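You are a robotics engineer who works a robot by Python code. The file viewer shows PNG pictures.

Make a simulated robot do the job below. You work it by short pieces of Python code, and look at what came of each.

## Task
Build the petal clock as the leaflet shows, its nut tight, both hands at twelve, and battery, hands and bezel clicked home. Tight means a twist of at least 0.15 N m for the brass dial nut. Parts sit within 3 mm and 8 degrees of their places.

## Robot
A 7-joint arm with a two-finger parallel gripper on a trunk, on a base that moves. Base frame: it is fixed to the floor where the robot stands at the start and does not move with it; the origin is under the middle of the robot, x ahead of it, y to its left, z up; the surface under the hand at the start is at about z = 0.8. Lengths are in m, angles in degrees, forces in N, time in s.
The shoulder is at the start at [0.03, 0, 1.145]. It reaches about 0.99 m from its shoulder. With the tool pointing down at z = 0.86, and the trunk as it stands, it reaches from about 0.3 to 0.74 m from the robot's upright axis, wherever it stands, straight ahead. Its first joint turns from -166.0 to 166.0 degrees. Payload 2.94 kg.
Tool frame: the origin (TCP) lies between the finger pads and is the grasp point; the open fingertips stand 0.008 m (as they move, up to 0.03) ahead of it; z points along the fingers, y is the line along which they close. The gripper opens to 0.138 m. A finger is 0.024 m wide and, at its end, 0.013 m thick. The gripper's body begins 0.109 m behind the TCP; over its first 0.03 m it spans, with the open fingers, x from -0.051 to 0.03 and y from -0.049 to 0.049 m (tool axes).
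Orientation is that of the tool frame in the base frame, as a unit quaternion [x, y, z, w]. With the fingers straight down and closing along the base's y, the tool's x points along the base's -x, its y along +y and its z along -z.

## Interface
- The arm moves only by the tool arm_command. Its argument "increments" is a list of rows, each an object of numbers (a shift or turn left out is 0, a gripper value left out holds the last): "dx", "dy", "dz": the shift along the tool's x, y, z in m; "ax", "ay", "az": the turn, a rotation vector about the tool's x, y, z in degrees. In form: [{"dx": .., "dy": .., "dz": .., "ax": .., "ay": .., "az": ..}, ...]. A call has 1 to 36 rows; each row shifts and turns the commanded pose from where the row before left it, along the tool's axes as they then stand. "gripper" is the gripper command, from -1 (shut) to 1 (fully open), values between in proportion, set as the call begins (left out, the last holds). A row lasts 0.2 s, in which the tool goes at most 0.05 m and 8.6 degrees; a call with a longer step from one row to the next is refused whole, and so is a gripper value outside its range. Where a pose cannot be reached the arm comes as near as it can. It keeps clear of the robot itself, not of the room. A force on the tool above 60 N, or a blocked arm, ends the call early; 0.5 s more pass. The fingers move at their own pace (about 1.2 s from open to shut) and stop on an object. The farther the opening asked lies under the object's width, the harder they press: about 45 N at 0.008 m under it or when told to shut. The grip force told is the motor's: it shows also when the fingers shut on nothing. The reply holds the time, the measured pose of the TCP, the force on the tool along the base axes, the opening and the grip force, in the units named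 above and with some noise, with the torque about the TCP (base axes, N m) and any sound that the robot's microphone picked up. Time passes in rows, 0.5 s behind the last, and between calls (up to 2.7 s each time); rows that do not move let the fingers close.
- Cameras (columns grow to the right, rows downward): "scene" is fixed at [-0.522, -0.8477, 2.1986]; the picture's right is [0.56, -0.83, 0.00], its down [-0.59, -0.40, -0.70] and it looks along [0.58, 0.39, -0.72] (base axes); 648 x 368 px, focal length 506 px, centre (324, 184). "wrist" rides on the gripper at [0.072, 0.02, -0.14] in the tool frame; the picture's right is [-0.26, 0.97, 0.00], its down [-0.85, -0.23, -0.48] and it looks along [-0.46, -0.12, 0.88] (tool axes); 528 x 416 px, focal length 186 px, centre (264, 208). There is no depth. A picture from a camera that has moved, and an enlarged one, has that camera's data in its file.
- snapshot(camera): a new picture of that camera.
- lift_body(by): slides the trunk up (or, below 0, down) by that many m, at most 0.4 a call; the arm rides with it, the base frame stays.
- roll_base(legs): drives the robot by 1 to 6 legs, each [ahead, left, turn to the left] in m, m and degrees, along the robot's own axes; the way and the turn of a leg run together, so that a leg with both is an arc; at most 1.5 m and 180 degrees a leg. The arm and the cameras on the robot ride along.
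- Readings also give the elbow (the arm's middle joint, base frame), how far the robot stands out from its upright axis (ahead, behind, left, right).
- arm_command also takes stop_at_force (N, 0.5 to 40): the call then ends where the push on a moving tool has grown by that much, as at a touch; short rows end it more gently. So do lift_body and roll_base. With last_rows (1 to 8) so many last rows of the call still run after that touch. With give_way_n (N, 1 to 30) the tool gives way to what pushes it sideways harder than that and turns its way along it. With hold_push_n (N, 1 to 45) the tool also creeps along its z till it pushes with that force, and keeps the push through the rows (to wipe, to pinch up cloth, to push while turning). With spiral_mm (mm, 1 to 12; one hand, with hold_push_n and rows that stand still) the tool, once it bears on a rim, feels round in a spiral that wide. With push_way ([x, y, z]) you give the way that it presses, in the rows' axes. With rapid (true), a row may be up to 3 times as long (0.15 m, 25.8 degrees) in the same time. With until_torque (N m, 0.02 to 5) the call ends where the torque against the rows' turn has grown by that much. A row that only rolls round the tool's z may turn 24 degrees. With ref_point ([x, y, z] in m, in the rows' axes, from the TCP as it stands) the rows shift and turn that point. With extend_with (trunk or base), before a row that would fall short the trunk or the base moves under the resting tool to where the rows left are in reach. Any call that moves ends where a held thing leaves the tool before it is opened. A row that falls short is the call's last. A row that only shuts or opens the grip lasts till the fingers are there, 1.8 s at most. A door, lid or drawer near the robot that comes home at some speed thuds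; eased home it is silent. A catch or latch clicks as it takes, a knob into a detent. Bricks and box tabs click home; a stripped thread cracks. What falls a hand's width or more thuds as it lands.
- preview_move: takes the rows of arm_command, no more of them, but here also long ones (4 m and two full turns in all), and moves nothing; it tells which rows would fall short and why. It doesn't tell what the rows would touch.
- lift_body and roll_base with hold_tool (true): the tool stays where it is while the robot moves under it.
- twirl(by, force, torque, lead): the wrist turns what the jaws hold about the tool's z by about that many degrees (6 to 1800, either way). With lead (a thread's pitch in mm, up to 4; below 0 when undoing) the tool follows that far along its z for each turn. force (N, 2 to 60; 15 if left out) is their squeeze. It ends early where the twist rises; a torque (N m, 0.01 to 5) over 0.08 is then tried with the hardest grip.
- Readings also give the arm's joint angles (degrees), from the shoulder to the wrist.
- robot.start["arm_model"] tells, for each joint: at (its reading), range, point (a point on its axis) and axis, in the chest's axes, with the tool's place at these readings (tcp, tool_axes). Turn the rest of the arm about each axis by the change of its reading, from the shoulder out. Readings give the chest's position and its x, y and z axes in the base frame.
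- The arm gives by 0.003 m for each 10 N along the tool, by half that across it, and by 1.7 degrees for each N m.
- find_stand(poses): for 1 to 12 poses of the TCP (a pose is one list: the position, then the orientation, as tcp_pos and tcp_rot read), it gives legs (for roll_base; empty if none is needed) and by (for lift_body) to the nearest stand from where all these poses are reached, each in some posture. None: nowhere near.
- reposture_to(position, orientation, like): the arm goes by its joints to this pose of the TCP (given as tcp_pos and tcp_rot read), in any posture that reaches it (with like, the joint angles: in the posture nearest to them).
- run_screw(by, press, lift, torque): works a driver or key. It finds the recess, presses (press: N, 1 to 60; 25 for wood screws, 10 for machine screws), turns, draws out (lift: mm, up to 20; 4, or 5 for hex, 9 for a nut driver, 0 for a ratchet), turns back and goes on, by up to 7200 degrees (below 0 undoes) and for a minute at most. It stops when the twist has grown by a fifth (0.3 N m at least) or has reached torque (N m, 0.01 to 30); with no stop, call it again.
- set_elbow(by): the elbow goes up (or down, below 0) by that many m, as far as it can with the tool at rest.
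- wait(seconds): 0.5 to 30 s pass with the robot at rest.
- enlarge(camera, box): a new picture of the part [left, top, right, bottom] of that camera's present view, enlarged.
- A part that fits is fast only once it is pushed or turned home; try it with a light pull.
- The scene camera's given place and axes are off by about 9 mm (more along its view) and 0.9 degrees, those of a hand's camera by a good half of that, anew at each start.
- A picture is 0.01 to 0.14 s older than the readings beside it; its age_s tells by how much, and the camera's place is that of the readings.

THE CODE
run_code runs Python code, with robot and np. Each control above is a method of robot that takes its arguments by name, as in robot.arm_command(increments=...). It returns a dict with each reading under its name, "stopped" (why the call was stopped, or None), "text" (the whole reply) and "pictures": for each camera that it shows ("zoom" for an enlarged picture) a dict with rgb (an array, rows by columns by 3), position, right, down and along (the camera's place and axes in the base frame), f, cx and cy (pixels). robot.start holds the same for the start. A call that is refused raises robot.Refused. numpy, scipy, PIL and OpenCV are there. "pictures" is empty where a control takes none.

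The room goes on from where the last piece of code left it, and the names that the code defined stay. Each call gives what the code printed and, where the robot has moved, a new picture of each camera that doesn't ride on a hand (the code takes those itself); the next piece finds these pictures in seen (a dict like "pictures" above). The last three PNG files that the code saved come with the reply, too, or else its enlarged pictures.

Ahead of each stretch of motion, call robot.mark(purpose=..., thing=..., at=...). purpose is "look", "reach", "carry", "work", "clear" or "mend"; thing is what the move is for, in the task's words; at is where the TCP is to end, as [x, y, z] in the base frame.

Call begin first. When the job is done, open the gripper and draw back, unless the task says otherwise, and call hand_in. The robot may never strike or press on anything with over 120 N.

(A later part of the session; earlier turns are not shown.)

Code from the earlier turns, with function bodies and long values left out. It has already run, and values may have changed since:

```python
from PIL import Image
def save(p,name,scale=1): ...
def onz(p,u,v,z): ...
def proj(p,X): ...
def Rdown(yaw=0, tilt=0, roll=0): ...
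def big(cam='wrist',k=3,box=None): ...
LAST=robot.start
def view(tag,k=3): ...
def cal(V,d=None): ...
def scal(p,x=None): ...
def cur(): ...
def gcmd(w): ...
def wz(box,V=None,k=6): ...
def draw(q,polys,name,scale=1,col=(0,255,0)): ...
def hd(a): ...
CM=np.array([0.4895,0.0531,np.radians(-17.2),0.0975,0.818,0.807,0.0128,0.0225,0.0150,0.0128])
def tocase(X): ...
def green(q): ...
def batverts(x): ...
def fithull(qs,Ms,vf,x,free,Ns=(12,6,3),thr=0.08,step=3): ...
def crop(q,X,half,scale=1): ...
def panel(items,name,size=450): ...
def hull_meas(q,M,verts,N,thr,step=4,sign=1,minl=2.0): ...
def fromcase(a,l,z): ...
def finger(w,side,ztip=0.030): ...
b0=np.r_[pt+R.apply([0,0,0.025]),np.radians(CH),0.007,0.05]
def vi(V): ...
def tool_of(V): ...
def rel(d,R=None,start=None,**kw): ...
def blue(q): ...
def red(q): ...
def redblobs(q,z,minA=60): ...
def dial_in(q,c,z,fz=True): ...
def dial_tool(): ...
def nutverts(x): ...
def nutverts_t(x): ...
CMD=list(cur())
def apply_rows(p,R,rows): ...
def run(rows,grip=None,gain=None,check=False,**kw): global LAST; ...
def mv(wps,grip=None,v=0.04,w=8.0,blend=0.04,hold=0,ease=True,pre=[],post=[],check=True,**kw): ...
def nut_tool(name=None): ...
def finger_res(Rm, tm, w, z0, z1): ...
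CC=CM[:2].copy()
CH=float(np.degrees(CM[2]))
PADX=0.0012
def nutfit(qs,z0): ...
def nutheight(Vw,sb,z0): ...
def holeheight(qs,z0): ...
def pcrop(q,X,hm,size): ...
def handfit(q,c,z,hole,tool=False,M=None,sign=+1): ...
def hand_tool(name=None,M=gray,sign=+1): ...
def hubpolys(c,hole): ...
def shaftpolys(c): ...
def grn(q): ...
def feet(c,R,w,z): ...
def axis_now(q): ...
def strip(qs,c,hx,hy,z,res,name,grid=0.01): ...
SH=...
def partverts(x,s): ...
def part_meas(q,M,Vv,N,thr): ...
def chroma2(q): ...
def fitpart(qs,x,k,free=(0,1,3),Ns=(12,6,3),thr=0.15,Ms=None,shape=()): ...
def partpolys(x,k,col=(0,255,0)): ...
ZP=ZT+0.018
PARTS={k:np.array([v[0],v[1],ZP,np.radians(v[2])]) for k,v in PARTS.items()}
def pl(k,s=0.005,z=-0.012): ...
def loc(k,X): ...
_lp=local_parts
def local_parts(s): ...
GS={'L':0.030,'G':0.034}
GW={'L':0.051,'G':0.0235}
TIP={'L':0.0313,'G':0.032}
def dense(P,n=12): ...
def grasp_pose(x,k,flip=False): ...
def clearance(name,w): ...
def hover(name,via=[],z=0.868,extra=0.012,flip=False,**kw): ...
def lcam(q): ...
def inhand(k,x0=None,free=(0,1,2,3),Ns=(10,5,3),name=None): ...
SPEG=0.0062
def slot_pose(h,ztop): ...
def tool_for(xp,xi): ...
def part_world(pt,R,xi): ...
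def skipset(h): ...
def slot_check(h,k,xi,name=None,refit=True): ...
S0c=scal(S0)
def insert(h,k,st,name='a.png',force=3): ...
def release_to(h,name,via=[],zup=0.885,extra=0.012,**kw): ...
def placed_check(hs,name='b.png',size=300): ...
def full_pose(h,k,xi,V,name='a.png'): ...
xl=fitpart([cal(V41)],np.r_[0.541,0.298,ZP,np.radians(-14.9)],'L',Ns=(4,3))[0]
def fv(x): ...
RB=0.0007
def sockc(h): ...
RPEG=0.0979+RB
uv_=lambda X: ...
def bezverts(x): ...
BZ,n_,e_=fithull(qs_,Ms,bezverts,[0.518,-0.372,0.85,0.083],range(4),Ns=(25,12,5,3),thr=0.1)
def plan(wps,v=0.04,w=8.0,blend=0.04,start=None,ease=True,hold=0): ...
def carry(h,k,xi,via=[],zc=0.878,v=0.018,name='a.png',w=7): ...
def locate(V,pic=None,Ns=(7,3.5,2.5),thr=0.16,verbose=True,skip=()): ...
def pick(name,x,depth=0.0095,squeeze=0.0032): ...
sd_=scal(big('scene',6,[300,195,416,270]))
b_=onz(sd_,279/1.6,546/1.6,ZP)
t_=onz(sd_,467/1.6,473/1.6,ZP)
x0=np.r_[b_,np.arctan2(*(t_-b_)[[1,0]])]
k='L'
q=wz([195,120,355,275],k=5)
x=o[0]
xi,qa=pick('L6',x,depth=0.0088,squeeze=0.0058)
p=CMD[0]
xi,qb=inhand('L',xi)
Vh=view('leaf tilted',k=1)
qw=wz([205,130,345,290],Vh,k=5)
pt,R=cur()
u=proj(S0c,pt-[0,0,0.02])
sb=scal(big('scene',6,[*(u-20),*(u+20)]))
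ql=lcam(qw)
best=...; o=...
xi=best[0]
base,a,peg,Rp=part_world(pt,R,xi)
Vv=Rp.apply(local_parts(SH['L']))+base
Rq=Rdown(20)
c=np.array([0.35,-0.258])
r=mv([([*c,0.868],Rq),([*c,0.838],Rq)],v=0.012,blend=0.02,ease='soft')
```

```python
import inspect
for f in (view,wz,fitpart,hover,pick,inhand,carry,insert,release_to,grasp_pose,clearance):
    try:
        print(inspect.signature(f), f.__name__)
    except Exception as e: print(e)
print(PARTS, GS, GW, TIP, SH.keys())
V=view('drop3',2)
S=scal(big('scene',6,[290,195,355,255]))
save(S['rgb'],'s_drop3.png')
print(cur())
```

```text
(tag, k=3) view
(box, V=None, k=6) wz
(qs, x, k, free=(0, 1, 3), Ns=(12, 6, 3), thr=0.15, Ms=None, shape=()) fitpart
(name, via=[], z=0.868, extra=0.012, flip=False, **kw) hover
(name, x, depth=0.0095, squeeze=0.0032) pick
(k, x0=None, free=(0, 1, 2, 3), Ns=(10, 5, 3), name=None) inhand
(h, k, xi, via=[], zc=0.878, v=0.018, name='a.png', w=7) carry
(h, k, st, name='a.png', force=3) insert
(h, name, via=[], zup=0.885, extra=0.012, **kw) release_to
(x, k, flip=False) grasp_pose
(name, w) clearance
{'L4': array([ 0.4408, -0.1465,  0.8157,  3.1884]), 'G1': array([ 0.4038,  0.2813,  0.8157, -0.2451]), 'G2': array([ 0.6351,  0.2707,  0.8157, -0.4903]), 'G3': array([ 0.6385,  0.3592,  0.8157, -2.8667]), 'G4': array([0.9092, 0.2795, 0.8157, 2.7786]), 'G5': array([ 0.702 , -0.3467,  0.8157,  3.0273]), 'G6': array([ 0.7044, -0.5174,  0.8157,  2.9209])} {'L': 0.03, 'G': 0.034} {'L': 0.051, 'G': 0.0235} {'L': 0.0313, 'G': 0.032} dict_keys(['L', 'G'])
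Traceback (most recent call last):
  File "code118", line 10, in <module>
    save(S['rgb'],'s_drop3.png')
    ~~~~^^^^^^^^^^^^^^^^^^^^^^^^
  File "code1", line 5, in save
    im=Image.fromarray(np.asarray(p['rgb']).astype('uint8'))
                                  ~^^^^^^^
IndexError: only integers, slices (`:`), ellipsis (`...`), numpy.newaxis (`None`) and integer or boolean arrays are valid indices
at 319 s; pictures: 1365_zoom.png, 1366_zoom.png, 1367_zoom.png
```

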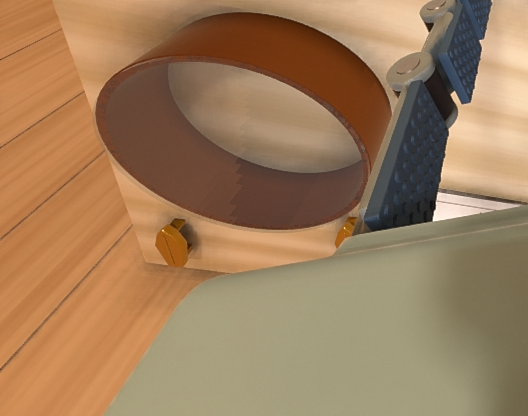

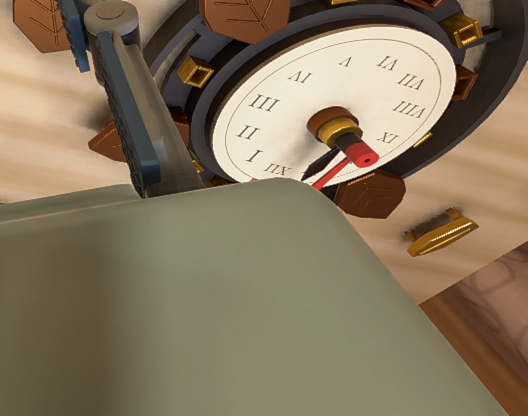

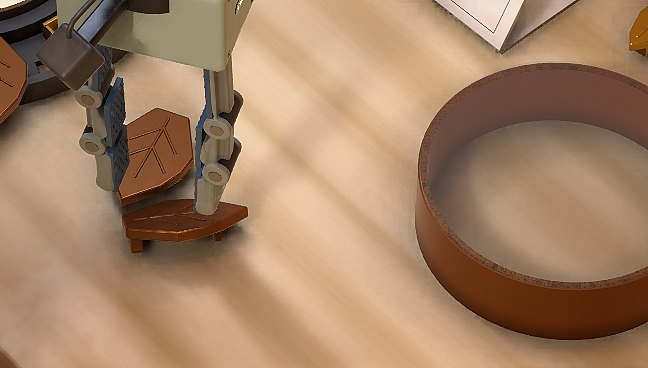

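```python
import linecache
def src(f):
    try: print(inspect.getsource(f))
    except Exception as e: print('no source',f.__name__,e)
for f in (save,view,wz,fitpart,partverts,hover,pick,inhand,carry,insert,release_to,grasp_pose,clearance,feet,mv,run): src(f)
save(S,'s_drop3.png')
```

```text
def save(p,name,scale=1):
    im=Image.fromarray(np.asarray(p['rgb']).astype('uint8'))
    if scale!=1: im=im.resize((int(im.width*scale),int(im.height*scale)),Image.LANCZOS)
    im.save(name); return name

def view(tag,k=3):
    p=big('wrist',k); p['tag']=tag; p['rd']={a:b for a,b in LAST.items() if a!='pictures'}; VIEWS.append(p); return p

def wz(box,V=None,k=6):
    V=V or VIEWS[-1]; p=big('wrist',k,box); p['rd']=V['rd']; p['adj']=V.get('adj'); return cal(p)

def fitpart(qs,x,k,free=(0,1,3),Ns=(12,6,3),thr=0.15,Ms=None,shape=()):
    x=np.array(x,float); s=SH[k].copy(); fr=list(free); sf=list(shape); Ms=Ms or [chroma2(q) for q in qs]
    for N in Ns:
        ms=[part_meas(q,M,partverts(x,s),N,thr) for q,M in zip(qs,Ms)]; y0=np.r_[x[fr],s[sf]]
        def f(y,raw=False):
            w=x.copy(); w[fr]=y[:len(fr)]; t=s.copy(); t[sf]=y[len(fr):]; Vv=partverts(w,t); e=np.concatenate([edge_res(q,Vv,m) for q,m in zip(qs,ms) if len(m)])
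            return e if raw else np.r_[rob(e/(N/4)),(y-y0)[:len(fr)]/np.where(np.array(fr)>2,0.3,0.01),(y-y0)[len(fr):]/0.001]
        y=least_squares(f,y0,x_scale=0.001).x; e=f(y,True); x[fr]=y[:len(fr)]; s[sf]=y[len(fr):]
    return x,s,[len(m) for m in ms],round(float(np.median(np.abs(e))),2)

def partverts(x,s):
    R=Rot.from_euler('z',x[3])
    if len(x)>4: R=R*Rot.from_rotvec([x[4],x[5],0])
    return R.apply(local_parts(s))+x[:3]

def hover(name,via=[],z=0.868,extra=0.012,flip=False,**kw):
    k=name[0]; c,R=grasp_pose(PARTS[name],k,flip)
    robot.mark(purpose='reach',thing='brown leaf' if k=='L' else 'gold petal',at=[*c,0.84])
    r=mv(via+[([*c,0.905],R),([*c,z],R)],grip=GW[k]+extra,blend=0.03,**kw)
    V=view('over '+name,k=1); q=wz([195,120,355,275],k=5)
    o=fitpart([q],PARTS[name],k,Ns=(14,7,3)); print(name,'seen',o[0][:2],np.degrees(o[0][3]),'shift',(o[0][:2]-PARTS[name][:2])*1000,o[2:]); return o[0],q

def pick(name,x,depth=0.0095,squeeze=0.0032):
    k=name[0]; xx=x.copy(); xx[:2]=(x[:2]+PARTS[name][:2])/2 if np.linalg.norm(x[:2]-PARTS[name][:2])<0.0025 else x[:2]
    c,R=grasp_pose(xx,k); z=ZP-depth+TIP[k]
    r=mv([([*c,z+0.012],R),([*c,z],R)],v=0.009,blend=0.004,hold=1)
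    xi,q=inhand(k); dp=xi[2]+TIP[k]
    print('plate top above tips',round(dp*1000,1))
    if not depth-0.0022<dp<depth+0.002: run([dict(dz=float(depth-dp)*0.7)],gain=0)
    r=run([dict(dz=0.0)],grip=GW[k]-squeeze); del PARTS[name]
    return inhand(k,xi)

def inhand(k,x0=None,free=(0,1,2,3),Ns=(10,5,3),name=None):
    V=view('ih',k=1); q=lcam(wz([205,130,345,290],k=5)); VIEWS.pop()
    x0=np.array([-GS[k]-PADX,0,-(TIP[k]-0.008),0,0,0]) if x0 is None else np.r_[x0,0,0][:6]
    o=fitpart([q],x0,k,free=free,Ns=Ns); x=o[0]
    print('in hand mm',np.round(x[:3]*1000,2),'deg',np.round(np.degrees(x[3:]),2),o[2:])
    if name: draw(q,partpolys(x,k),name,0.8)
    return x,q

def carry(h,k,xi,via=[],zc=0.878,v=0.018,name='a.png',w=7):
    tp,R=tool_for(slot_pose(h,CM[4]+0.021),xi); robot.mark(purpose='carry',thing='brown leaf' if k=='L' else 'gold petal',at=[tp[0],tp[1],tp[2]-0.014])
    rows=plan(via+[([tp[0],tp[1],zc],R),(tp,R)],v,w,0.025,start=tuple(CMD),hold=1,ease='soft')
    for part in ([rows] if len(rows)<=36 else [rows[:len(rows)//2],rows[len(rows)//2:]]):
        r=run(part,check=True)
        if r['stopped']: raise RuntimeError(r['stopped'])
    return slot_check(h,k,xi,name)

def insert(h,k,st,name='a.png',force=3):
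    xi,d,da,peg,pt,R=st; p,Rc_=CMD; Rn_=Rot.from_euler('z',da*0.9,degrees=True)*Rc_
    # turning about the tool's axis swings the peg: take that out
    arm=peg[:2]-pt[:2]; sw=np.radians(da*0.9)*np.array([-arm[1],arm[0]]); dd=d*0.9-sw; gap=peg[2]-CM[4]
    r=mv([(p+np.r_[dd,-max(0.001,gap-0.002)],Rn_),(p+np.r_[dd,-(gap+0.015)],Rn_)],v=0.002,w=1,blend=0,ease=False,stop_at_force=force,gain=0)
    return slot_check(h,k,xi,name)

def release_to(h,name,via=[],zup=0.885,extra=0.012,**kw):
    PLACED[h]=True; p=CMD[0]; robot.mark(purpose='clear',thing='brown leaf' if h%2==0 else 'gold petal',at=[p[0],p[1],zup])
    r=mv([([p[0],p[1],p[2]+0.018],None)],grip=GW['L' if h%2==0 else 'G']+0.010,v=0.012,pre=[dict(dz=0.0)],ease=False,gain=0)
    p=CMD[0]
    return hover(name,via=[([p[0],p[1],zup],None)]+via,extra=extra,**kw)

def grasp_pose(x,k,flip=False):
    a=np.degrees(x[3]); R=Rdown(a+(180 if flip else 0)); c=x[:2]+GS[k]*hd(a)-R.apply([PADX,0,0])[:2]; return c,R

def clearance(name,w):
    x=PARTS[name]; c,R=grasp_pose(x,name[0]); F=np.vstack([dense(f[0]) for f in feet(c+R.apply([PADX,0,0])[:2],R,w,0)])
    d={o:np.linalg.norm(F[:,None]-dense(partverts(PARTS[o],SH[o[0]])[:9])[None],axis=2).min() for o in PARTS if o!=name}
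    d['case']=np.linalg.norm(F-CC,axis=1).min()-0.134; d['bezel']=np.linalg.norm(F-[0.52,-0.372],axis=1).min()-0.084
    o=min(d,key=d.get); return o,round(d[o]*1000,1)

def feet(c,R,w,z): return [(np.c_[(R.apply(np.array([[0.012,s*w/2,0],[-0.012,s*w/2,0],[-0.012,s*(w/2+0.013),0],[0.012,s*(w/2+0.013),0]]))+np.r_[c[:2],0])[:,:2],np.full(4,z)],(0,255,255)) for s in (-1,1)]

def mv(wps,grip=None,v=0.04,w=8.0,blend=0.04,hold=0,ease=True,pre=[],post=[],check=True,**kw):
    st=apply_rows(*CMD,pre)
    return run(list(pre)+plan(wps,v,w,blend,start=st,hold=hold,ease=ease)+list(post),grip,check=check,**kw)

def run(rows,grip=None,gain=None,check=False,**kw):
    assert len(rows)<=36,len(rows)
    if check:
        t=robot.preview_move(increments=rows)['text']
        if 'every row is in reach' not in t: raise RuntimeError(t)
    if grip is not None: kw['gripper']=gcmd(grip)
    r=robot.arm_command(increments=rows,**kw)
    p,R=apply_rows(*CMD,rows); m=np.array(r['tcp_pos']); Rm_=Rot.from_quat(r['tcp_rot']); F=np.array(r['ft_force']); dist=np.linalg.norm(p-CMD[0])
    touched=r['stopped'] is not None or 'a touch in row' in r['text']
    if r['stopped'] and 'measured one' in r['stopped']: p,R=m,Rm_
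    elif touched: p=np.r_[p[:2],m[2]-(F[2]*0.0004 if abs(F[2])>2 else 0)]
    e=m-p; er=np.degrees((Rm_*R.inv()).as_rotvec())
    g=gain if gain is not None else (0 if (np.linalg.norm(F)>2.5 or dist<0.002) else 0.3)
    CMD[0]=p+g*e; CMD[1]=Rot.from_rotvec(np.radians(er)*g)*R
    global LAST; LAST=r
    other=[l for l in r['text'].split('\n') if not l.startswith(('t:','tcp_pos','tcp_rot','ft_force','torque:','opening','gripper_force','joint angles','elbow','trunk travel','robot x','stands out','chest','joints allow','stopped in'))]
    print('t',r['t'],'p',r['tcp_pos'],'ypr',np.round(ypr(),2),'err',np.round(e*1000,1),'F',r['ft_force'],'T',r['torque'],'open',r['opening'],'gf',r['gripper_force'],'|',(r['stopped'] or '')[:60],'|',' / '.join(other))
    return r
at 319 s; pictures: s_drop3.png
```

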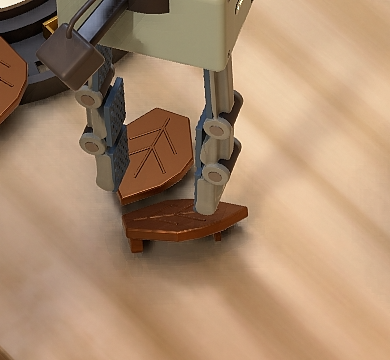

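View /tmp

```text
4.0K	/tmp
```

```python
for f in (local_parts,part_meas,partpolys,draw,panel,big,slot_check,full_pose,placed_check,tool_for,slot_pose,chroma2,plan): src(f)
print(SH)
save(V,'w_drop3.png')
q=wz([170,60,370,260],k=5); save(q,'wq.png')
S2=scal(big('scene',6,[300,205,345,245])); save(S2,'s2.png',3)
```

```text
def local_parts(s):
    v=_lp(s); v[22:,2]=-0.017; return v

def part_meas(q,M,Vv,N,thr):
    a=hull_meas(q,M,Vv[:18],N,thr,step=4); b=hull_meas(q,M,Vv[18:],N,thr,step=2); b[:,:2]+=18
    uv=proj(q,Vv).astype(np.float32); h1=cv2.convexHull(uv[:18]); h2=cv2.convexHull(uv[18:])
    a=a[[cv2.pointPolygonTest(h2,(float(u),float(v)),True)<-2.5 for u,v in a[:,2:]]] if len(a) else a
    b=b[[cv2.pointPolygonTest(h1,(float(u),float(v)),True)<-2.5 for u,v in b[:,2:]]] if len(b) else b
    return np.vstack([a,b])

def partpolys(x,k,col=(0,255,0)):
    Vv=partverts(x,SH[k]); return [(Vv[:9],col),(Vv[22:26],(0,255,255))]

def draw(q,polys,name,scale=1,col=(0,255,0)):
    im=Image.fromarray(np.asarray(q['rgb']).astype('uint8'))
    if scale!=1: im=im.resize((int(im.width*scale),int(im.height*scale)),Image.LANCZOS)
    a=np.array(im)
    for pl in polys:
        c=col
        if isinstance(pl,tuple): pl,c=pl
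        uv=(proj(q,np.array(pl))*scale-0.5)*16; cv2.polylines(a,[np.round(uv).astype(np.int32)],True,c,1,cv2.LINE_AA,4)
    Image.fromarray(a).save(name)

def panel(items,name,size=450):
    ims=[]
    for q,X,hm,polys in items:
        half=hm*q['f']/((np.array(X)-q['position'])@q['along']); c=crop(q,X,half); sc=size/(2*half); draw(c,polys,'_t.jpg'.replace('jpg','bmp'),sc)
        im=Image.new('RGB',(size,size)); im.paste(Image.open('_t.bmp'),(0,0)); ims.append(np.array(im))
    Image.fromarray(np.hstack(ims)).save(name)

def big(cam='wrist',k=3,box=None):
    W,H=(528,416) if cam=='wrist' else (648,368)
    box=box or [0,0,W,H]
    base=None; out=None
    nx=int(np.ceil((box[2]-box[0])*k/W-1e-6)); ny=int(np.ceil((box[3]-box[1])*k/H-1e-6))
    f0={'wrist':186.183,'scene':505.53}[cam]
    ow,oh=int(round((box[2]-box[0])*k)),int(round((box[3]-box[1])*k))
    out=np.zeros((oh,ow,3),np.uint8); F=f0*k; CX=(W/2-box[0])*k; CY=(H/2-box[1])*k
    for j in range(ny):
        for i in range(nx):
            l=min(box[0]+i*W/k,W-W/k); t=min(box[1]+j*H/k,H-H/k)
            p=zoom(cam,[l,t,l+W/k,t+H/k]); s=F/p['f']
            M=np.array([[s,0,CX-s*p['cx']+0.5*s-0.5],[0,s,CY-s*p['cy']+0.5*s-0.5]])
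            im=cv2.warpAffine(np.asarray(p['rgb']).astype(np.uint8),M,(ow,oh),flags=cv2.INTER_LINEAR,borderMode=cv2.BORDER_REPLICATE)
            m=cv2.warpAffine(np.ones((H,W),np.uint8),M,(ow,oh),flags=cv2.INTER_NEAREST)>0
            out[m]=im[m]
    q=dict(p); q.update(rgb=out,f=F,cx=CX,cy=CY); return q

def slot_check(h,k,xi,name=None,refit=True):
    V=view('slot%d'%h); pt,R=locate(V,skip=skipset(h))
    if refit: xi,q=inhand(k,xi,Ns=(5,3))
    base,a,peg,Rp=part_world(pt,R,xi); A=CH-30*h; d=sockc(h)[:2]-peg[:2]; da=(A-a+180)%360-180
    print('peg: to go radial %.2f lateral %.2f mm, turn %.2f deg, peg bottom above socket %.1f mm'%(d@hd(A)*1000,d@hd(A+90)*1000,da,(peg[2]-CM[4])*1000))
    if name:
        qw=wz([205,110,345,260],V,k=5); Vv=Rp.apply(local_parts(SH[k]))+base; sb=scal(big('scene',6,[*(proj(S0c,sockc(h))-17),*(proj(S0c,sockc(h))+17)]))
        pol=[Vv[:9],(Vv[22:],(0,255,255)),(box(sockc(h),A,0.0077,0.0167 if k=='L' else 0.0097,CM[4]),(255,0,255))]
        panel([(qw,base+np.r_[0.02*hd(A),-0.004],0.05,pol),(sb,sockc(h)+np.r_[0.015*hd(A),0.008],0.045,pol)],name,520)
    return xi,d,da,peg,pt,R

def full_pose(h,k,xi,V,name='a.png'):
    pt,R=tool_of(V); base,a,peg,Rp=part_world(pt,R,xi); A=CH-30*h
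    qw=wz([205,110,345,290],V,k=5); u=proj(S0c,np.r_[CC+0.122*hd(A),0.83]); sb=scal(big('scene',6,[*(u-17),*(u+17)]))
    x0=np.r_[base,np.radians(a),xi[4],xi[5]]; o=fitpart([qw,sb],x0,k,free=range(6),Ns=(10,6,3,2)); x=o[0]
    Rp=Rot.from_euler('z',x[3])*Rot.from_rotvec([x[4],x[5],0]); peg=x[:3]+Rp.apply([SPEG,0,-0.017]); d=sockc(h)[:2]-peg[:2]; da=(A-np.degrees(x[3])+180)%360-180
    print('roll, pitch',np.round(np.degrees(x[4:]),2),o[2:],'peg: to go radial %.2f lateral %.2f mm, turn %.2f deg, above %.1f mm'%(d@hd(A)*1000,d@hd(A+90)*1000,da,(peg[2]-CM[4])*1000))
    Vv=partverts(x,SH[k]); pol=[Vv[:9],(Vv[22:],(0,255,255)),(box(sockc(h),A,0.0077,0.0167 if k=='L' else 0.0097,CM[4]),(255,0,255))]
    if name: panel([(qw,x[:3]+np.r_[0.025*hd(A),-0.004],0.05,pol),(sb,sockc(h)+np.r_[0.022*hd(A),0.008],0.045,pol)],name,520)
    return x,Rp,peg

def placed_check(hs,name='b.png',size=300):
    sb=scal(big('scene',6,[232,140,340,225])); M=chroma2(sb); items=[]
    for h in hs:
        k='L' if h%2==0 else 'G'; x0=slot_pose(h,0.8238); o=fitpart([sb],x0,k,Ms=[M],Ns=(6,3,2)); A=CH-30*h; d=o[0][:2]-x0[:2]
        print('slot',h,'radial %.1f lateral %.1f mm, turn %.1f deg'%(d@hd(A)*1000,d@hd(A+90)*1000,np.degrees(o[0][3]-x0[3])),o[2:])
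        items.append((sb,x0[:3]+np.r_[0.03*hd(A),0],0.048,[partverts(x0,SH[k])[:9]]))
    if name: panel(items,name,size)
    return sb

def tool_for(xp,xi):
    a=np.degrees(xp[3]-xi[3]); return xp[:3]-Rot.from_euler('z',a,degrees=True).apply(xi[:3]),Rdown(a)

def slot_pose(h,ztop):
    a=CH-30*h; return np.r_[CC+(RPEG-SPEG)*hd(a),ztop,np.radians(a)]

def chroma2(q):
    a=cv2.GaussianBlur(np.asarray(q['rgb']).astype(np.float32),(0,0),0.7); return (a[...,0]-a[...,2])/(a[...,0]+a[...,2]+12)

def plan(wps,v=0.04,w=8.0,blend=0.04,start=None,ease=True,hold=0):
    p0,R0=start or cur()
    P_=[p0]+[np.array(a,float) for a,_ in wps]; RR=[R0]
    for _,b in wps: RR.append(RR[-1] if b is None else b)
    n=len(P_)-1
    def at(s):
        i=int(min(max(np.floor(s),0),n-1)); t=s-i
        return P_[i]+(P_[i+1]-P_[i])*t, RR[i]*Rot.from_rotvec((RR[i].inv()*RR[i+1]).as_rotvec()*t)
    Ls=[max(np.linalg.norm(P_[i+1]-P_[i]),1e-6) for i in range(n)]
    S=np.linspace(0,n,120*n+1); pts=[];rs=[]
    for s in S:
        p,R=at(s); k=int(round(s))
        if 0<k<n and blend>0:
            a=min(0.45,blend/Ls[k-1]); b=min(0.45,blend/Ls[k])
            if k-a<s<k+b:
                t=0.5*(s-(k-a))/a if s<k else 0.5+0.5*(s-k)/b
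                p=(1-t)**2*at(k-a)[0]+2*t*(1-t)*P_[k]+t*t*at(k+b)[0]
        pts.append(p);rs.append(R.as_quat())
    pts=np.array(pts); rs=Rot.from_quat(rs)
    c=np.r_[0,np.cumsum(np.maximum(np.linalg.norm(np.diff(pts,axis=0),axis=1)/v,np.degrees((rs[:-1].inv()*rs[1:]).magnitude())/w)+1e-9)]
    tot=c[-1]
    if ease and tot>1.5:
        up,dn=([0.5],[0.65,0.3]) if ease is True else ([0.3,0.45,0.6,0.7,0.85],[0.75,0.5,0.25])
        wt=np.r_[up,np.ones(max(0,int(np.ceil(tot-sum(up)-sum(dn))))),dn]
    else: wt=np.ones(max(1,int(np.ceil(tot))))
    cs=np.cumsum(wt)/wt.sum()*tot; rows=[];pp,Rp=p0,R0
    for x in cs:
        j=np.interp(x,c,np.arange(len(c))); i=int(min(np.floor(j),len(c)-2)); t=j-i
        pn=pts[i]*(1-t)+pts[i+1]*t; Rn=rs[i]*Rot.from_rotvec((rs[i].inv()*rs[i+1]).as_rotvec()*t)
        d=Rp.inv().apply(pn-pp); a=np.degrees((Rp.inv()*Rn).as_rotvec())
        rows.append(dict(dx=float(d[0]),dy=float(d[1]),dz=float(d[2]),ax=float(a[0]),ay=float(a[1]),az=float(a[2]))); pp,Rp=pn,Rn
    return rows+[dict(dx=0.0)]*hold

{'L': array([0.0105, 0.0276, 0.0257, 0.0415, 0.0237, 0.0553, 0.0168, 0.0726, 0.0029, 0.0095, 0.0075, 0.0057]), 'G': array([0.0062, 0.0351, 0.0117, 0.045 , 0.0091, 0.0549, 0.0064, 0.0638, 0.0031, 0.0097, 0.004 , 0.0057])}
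at 319 s; pictures: w_drop3.png, wq.png, s2.png
```

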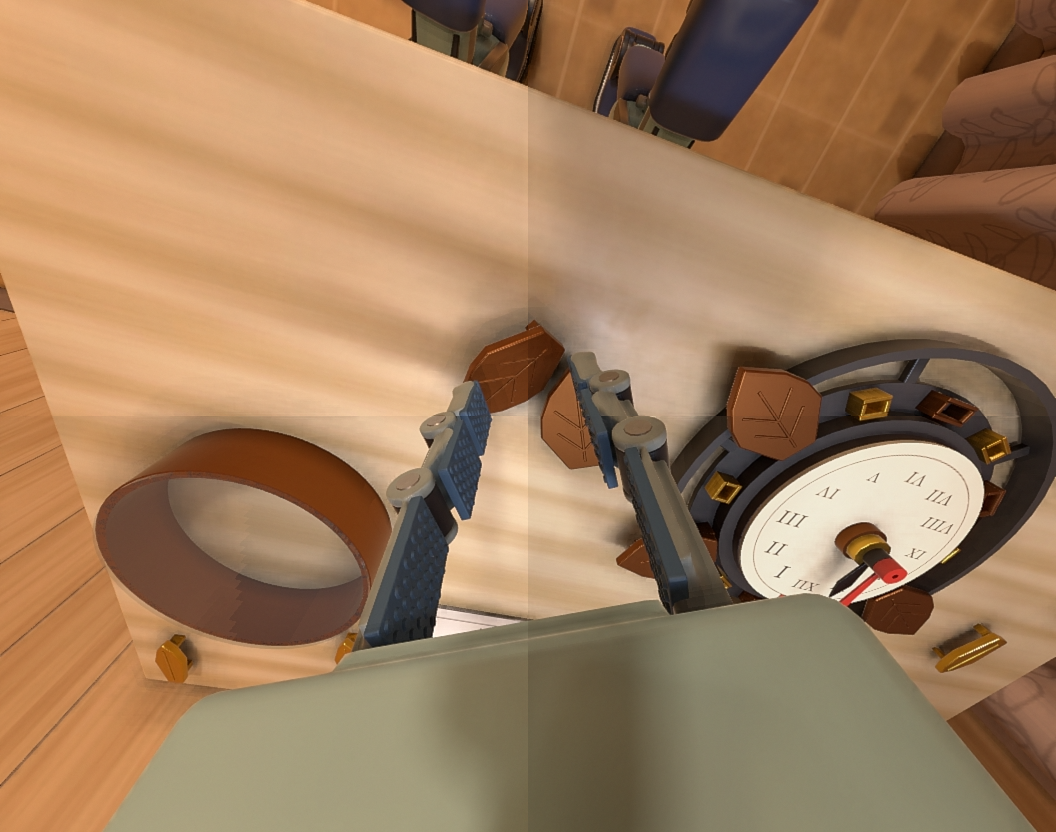

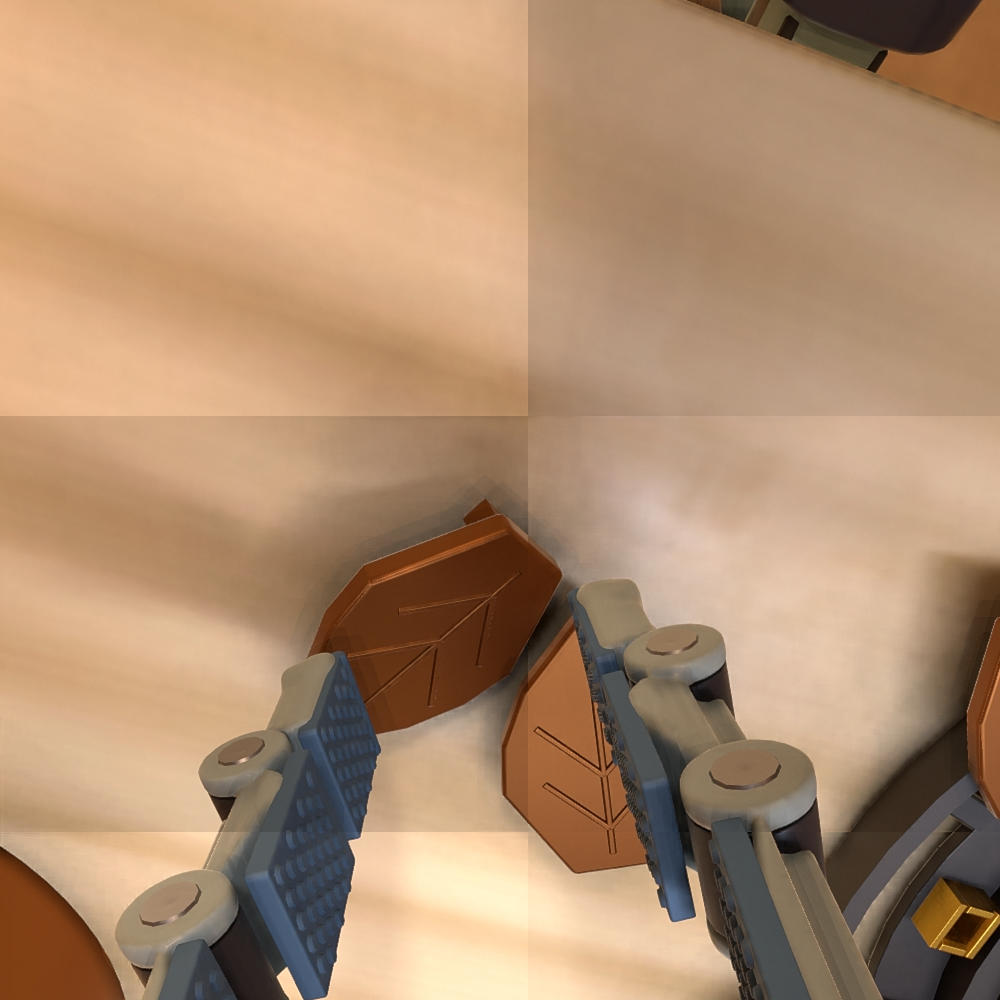

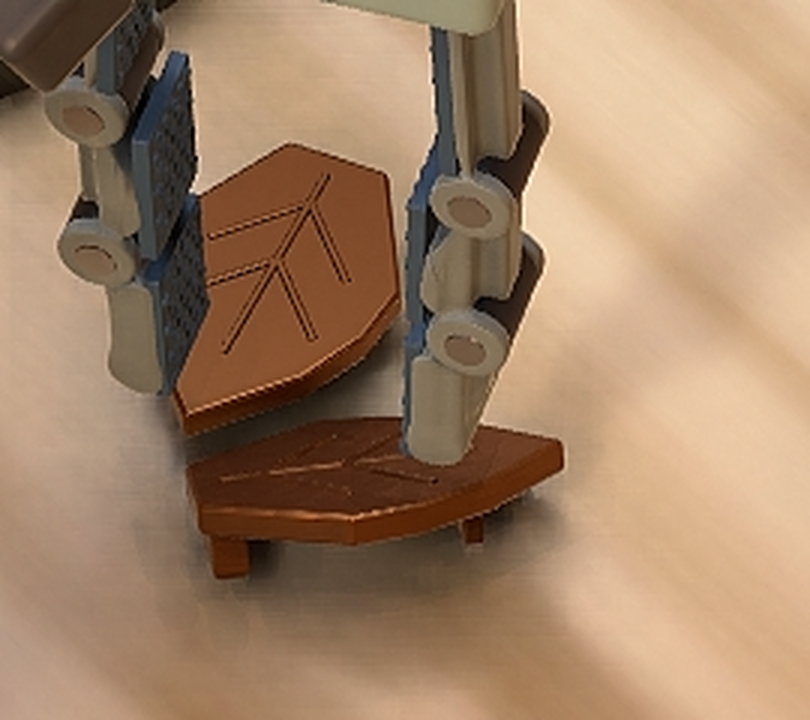

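```python
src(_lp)
q=wz([220,145,320,245],k=6)
pb=onz(S2,np.array([[190,465],[200,510],[562,440],[562,455]])/3,0.816) if False else None
def oz(Q,u,v,z):
    d=Q['right']*(u-Q['cx'])/Q['f']+Q['down']*(v-Q['cy'])/Q['f']+Q['along']; d=np.array(d); t=(z-Q['position'][2])/d[2]; return np.array(Q['position'])+t*d
b=oz(S2,195/3,487/3,0.816); t=oz(S2,562/3,447/3,0.816); print(b,t)
a=np.arctan2(*(t-b)[1::-1])
best=[]
for roll in (-30,30,0):
    o=fitpart([q,S2],np.r_[b[:2],0.816,a,np.radians(roll),0],'L',free=range(6),Ns=(14,8,5,3)); print(roll,o[0][:3],np.degrees(o[0][3:]),o[2:]); best.append(o)
o4=fitpart([q,S2],np.r_[PARTS['L4'],0,0],'L',free=range(6),Ns=(8,5,3)); print(o4[0][:3],np.degrees(o4[0][3:]),o4[2:])
o=max(best,key=lambda o:sum(o[2])/(0.3+o[3])); x6=o[0]
pol=partpolys(x6,'L')+partpolys(o4[0],'L',(255,0,255))
panel([(q,x6[:3]+[0.01,-0.02,0],0.07,pol),(S2,x6[:3]+[0.02,-0.02,0],0.06,pol)],'a.png',700)
```

```text
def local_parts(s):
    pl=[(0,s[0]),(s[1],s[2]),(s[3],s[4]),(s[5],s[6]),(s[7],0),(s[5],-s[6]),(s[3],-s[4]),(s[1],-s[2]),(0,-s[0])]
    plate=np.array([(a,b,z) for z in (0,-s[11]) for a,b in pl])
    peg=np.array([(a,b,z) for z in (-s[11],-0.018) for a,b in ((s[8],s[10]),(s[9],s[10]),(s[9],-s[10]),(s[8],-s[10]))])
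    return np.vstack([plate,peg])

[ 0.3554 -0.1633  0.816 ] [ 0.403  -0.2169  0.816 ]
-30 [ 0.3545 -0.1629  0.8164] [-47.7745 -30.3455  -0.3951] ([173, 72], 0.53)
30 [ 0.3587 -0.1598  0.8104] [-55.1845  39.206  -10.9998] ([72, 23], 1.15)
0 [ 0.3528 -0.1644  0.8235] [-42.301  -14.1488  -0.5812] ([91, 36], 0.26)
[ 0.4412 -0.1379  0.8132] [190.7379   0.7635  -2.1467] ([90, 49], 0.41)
at 319 s; pictures: a.png
```

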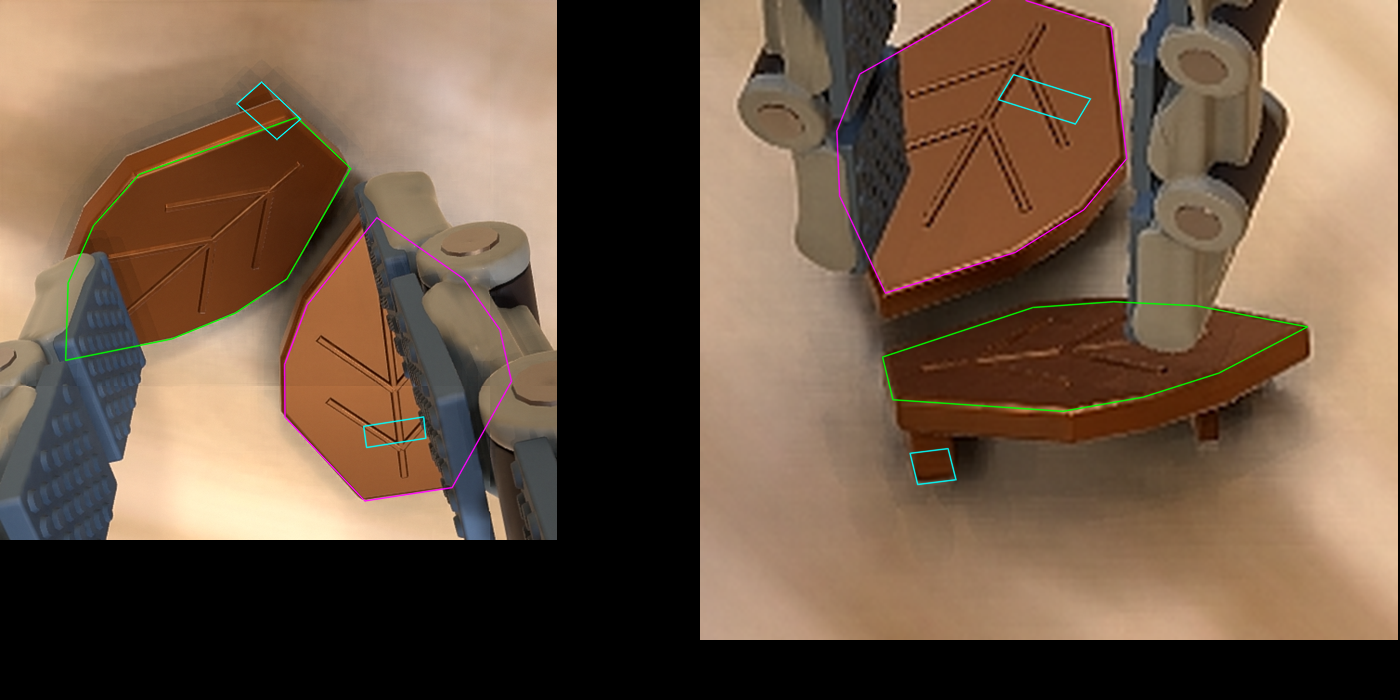

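```python
o4=fitpart([q,S2],np.r_[0.4412,-0.1379,ZP,np.radians(190.7)],'L',Ns=(8,5,3)); print(o4[0][:3],np.degrees(o4[0][3:]),o4[2:])
PARTS['L4']=o4[0]; PARTS['L6']=x6
for w in (0.057,0.06,0.063): print(w,clearance('L4',w))
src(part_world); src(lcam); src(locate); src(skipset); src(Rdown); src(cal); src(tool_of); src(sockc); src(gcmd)
print(LAST['text'])
```

```text
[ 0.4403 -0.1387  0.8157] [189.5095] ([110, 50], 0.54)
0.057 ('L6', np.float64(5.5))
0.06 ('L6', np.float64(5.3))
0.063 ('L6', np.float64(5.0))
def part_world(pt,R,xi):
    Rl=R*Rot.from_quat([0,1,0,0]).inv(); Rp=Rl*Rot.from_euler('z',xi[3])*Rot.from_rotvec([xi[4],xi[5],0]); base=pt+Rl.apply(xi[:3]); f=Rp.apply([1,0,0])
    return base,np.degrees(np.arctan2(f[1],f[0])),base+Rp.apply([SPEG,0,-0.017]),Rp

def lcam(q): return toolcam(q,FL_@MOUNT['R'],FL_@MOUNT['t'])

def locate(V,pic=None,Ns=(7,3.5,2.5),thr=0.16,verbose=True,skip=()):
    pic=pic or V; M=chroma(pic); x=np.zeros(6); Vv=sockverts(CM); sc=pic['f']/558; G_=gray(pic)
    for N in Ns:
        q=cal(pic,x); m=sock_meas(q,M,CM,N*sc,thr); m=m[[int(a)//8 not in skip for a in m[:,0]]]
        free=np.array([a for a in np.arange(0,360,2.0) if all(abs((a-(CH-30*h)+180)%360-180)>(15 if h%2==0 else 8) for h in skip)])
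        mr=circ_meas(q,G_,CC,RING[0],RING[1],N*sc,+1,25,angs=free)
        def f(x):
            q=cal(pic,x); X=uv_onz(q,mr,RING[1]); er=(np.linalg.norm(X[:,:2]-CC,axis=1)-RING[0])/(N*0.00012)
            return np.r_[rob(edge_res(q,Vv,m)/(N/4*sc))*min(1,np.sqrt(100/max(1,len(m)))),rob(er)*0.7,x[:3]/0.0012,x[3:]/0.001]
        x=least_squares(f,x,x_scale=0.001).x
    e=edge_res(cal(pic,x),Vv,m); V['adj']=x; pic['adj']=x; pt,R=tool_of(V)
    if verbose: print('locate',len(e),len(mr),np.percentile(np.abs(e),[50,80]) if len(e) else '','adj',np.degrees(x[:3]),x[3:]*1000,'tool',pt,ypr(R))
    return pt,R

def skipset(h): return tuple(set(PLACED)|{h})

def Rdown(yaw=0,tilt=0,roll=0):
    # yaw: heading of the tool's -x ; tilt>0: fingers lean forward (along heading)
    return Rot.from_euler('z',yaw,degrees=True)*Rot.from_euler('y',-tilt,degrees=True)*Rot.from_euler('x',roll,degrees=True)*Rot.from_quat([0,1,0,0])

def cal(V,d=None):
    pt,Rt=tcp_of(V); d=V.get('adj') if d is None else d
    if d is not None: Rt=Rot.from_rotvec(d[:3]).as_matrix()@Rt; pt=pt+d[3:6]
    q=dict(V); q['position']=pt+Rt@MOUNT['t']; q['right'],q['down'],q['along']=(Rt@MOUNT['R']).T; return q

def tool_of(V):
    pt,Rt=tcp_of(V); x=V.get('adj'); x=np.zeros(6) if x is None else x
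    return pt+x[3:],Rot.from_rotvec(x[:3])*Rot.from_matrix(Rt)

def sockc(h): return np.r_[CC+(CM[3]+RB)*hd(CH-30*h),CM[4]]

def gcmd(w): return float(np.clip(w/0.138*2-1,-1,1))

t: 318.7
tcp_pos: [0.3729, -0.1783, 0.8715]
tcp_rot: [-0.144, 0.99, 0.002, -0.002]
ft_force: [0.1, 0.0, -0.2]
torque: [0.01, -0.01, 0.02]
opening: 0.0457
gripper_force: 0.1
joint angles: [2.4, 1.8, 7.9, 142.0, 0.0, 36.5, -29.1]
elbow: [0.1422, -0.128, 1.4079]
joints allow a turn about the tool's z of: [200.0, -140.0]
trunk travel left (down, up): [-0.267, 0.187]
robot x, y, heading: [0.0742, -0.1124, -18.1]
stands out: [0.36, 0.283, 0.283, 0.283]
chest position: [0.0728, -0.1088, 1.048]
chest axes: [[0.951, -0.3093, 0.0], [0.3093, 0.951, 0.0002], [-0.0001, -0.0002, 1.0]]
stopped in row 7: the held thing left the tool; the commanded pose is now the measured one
at 319 s; pictures: none, as the robot has not moved
```

```python
def hover(name,via=[],z=0.868,extra=0.012,flip=False,top=0.905,purpose='reach',**kw):
    k=name[0]; c,R=grasp_pose(PARTS[name],k,flip)
    robot.mark(purpose=purpose,thing='brown leaf' if k=='L' else 'gold petal',at=[*c,0.84])
    r=mv(via+([([*c,top],R)] if top else [])+[([*c,z],R)],grip=GW[k]+extra,blend=0.03,**kw)
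    V=view('over '+name,k=1); q=wz([195,120,355,275],k=5)
    o=fitpart([q],PARTS[name],k,Ns=(14,7,3)); print(name,'seen',o[0][:2],np.degrees(o[0][3]),'shift',(o[0][:2]-PARTS[name][:2])*1000,o[2:]); return o[0],q
def pick(name,x,depth=0.0085,squeeze=0.0037,flip=False):
    k=name[0]; xx=x.copy(); xx[:2]=(x[:2]+PARTS[name][:2])/2 if np.linalg.norm(x[:2]-PARTS[name][:2])<0.0025 else x[:2]
    c,R=grasp_pose(xx,k,flip); z=ZP-depth+TIP[k]
    r=mv([([*c,z+0.012],R),([*c,z],R)],v=0.009,blend=0.004,hold=1)
    x0=np.array([(GS[k] if flip else -GS[k])-PADX,0,-(TIP[k]-depth),np.pi if flip else 0,0,0])
    xi,q=inhand(k,x0); dp=xi[2]+TIP[k]
    print('plate top above tips',round(dp*1000,1))
    return xi,q
def shut(name,xi,squeeze=0.0037,pic='a.png'):
    k=name[0]; r=run([dict(dz=0.0)],grip=GW[k]-squeeze); PARTS.pop(name,None)
    return inhand(k,xi,name=pic)
x,q=hover('L4',flip=True,top=None,z=0.866,extra=0.011)
draw(q,partpolys(x,'L')+partpolys(x6,'L',(255,0,255)),'a.png')
```

```text
t 319.6 p [0.4126, -0.1423, 0.8664] ypr [9.29 0.   0.  ] err [0.8 1.1 0.4] F [-0.2, -0.5, -0.3] T [0.02, -0.04, 0.0] open 0.0617 gf 0.1 |  | 
L4 seen [ 0.4403 -0.137 ] 191.4780706223768 shift [0.0872 1.615 ] ([207], 0.76)
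at 320 s; pictures: scene, a.png
```

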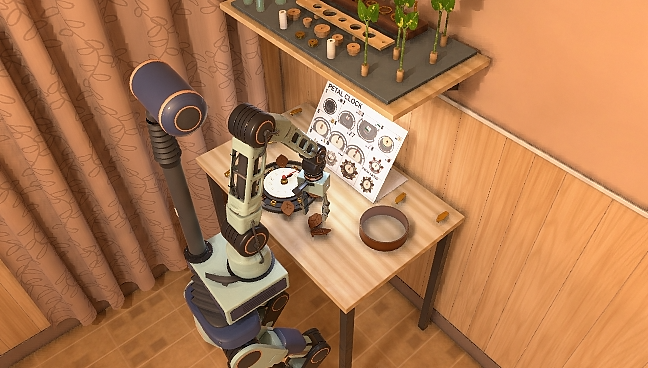

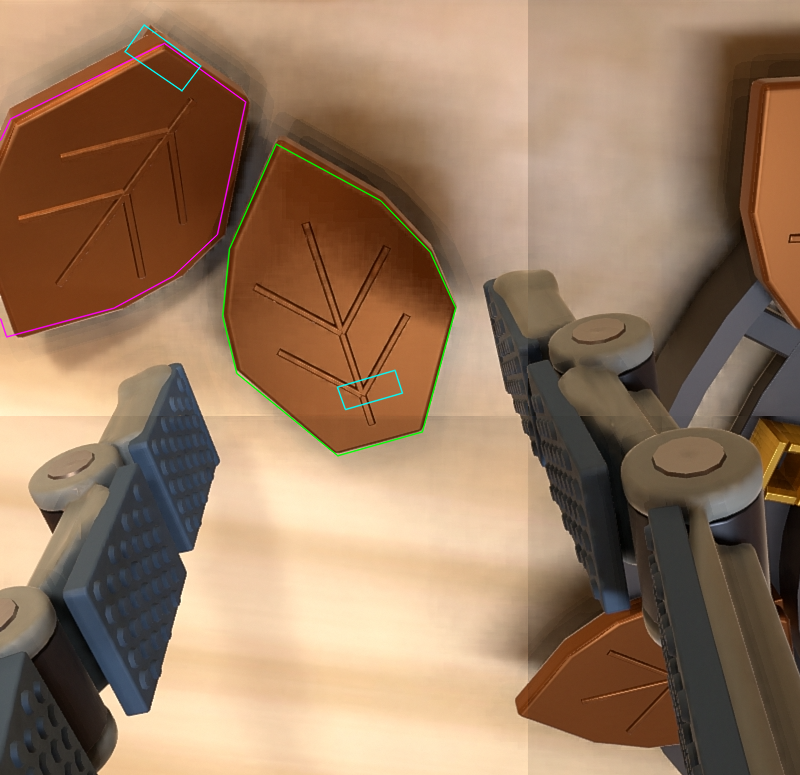

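```python
PARTS['L4']=x.copy()
xi,q=pick('L4',x,flip=True)
draw(q,partpolys(xi,'L'),'a.png')
```

```text
t 320.8 p [0.4116, -0.1428, 0.8395] ypr [11.36 -0.11 -0.01] err [-0.5 -0.   1. ] F [-0.1, 0.2, -0.3] T [0.03, 0.01, 0.02] open 0.0617 gf 0.0 |  | 
in hand mm [ 29.91  -0.6  -25.21] deg [180.42   0.     0.  ] ([228], 0.43)
plate top above tips 6.1
at 321 s; pictures: scene, a.png
```

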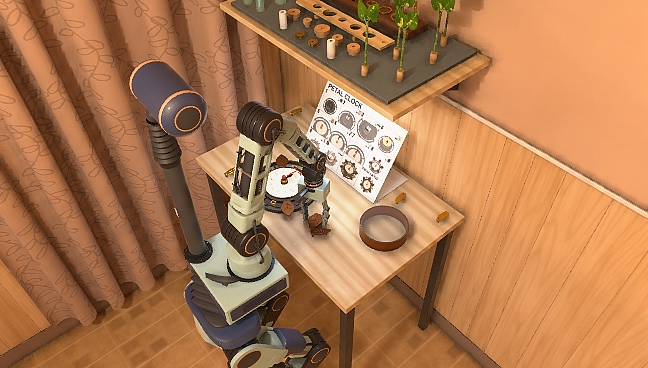

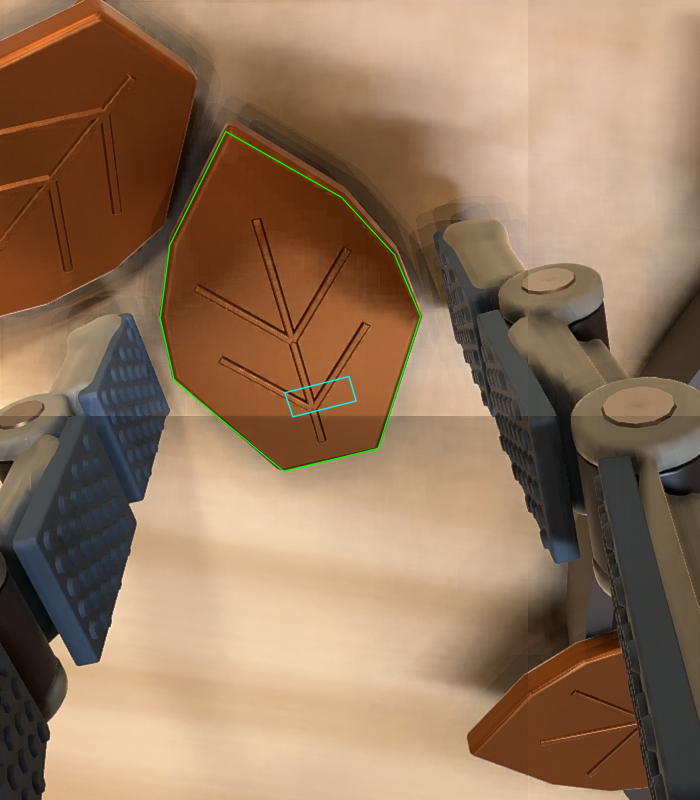

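```python
xi,q=shut('L4',xi)
o=fitpart([q],xi,'L',free=range(6),Ns=(5,3)); print(o[0][:3]*1000,np.degrees(o[0][3:]),o[2:])
```

```text
t 321.6 p [0.4115, -0.1426, 0.8394] ypr [11.36 -0.11 -0.01] err [-0.5  0.2  0.6] F [1.3, -0.4, -0.3] T [-0.01, -0.04, 0.01] open 0.052 gf 17.4 |  | mean force: [-0.06, -0.12, 0.4]
in hand mm [ 29.84  -0.02 -25.03] deg [180.52   0.     0.  ] ([229], 0.44)
[ 29.7729  -0.211  -25.1011] [180.3493  -1.7382  -1.0012] ([228], 0.31)
at 322 s; pictures: scene, a.png
```

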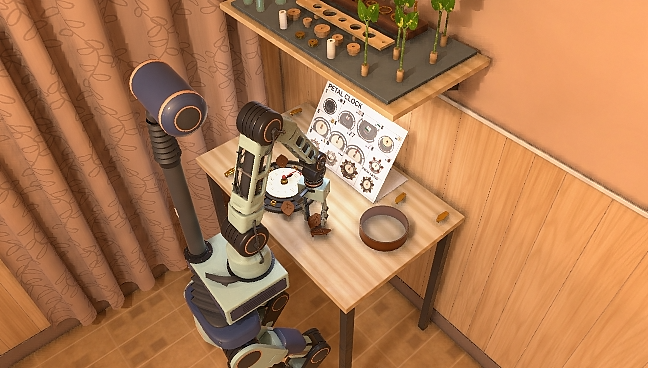

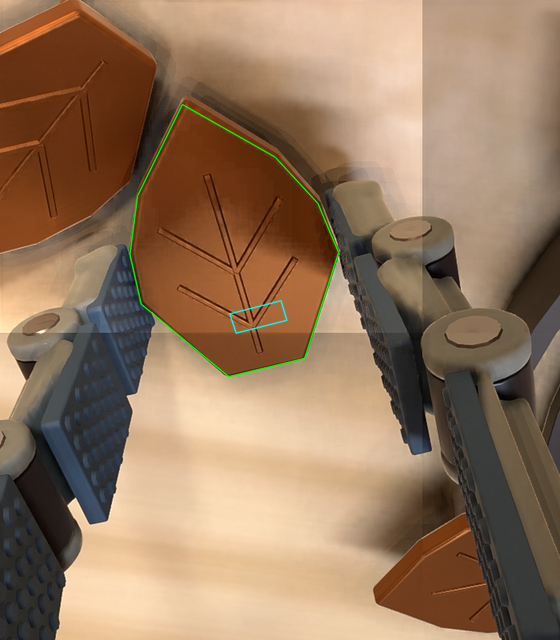

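```python
p=CMD[0]
st=carry(6,'L',xi,via=[([p[0],p[1],0.878],None)],v=0.014)
```

```text
t 326.7 p [0.3725, 0.0914, 0.8634] ypr [-17.94   0.26   0.19] err [-0.3  0.6 -0.5] F [0.5, 0.2, -0.3] T [0.03, -0.01, -0.03] open 0.052 gf 17.4 |  | 
locate 78 25 [0.4661 1.1422] adj [-0.0303  0.0219 -0.0306] [ 0.896   0.6755 -0.4909] tool [0.3734 0.0921 0.8629] [-17.9756   0.2736   0.155 ]
in hand mm [ 29.86  -0.02 -24.92] deg [180.52   0.     0.  ] ([207], 0.41)
peg: to go radial 0.00 lateral 1.59 mm, turn -0.28 deg, peg bottom above socket 3.0 mm
at 327 s; pictures: scene, a.png
```

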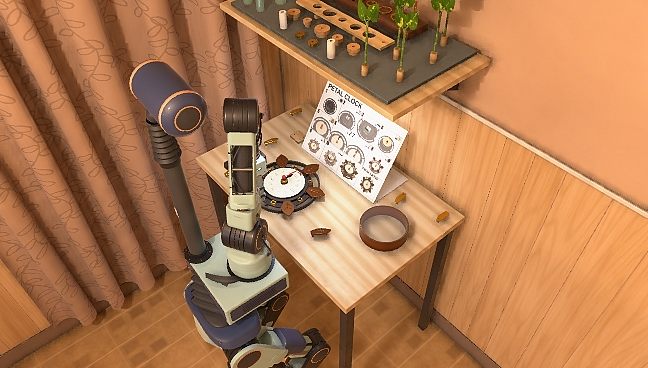

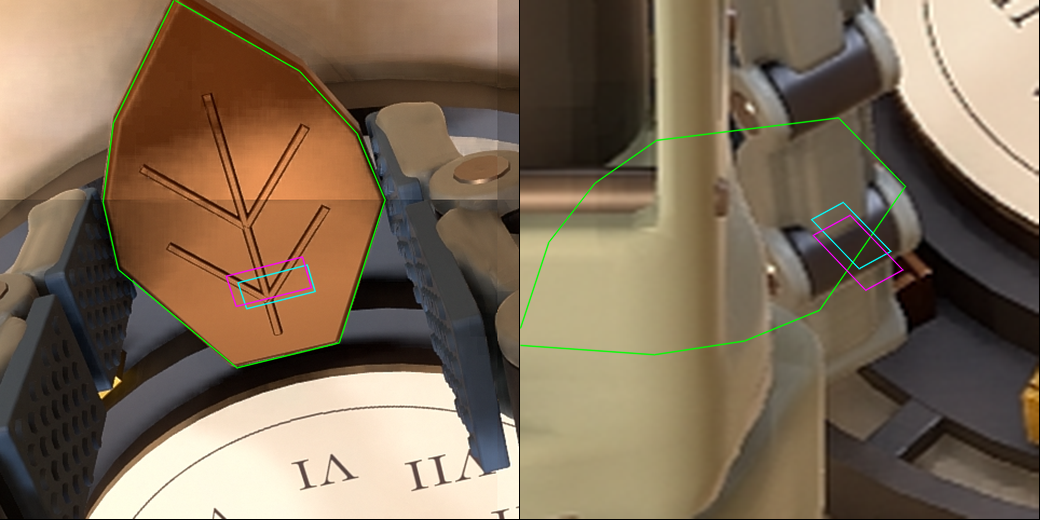

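```python
print(RB,RPEG,SPEG,CM)
xi,d,da,peg,pt,R=st; A=CH-180
d2=d-0.0013*hd(A)
robot.mark(purpose='carry',thing='brown leaf',at=[0.374,0.090,0.85])
st=insert(6,'L',(xi,d2,da,peg,pt,R))
```

```text
0.0007 0.09860000000000001 0.0062 [ 0.4892  0.0533 -0.3095  0.0979  0.8178  0.8062  0.0135  0.0225  0.0137  0.0156]
t 328.9 p [0.3727, 0.0895, 0.8515] ypr [-18.19  -0.21   0.15] err [-0.7  0.1  0. ] F [0.0, 0.5, -1.5] T [0.01, 0.0, 0.06] open 0.052 gf 17.3 | stopped in row 8: the force on the tool changed by as much a | 
locate 102 25 [0.4405 1.0989] adj [-0.0342  0.0286 -0.0323] [1.1116 0.9257 0.3309] tool [0.3738 0.0904 0.8518] [-18.222   -0.1918   0.108 ]
in hand mm [ 29.8   -0.03 -24.84] deg [180.46   0.     0.  ] ([222], 0.33)
peg: to go radial 1.18 lateral 0.01 mm, turn 0.02 deg, peg bottom above socket -7.8 mm
at 329 s; pictures: scene, a.png
```

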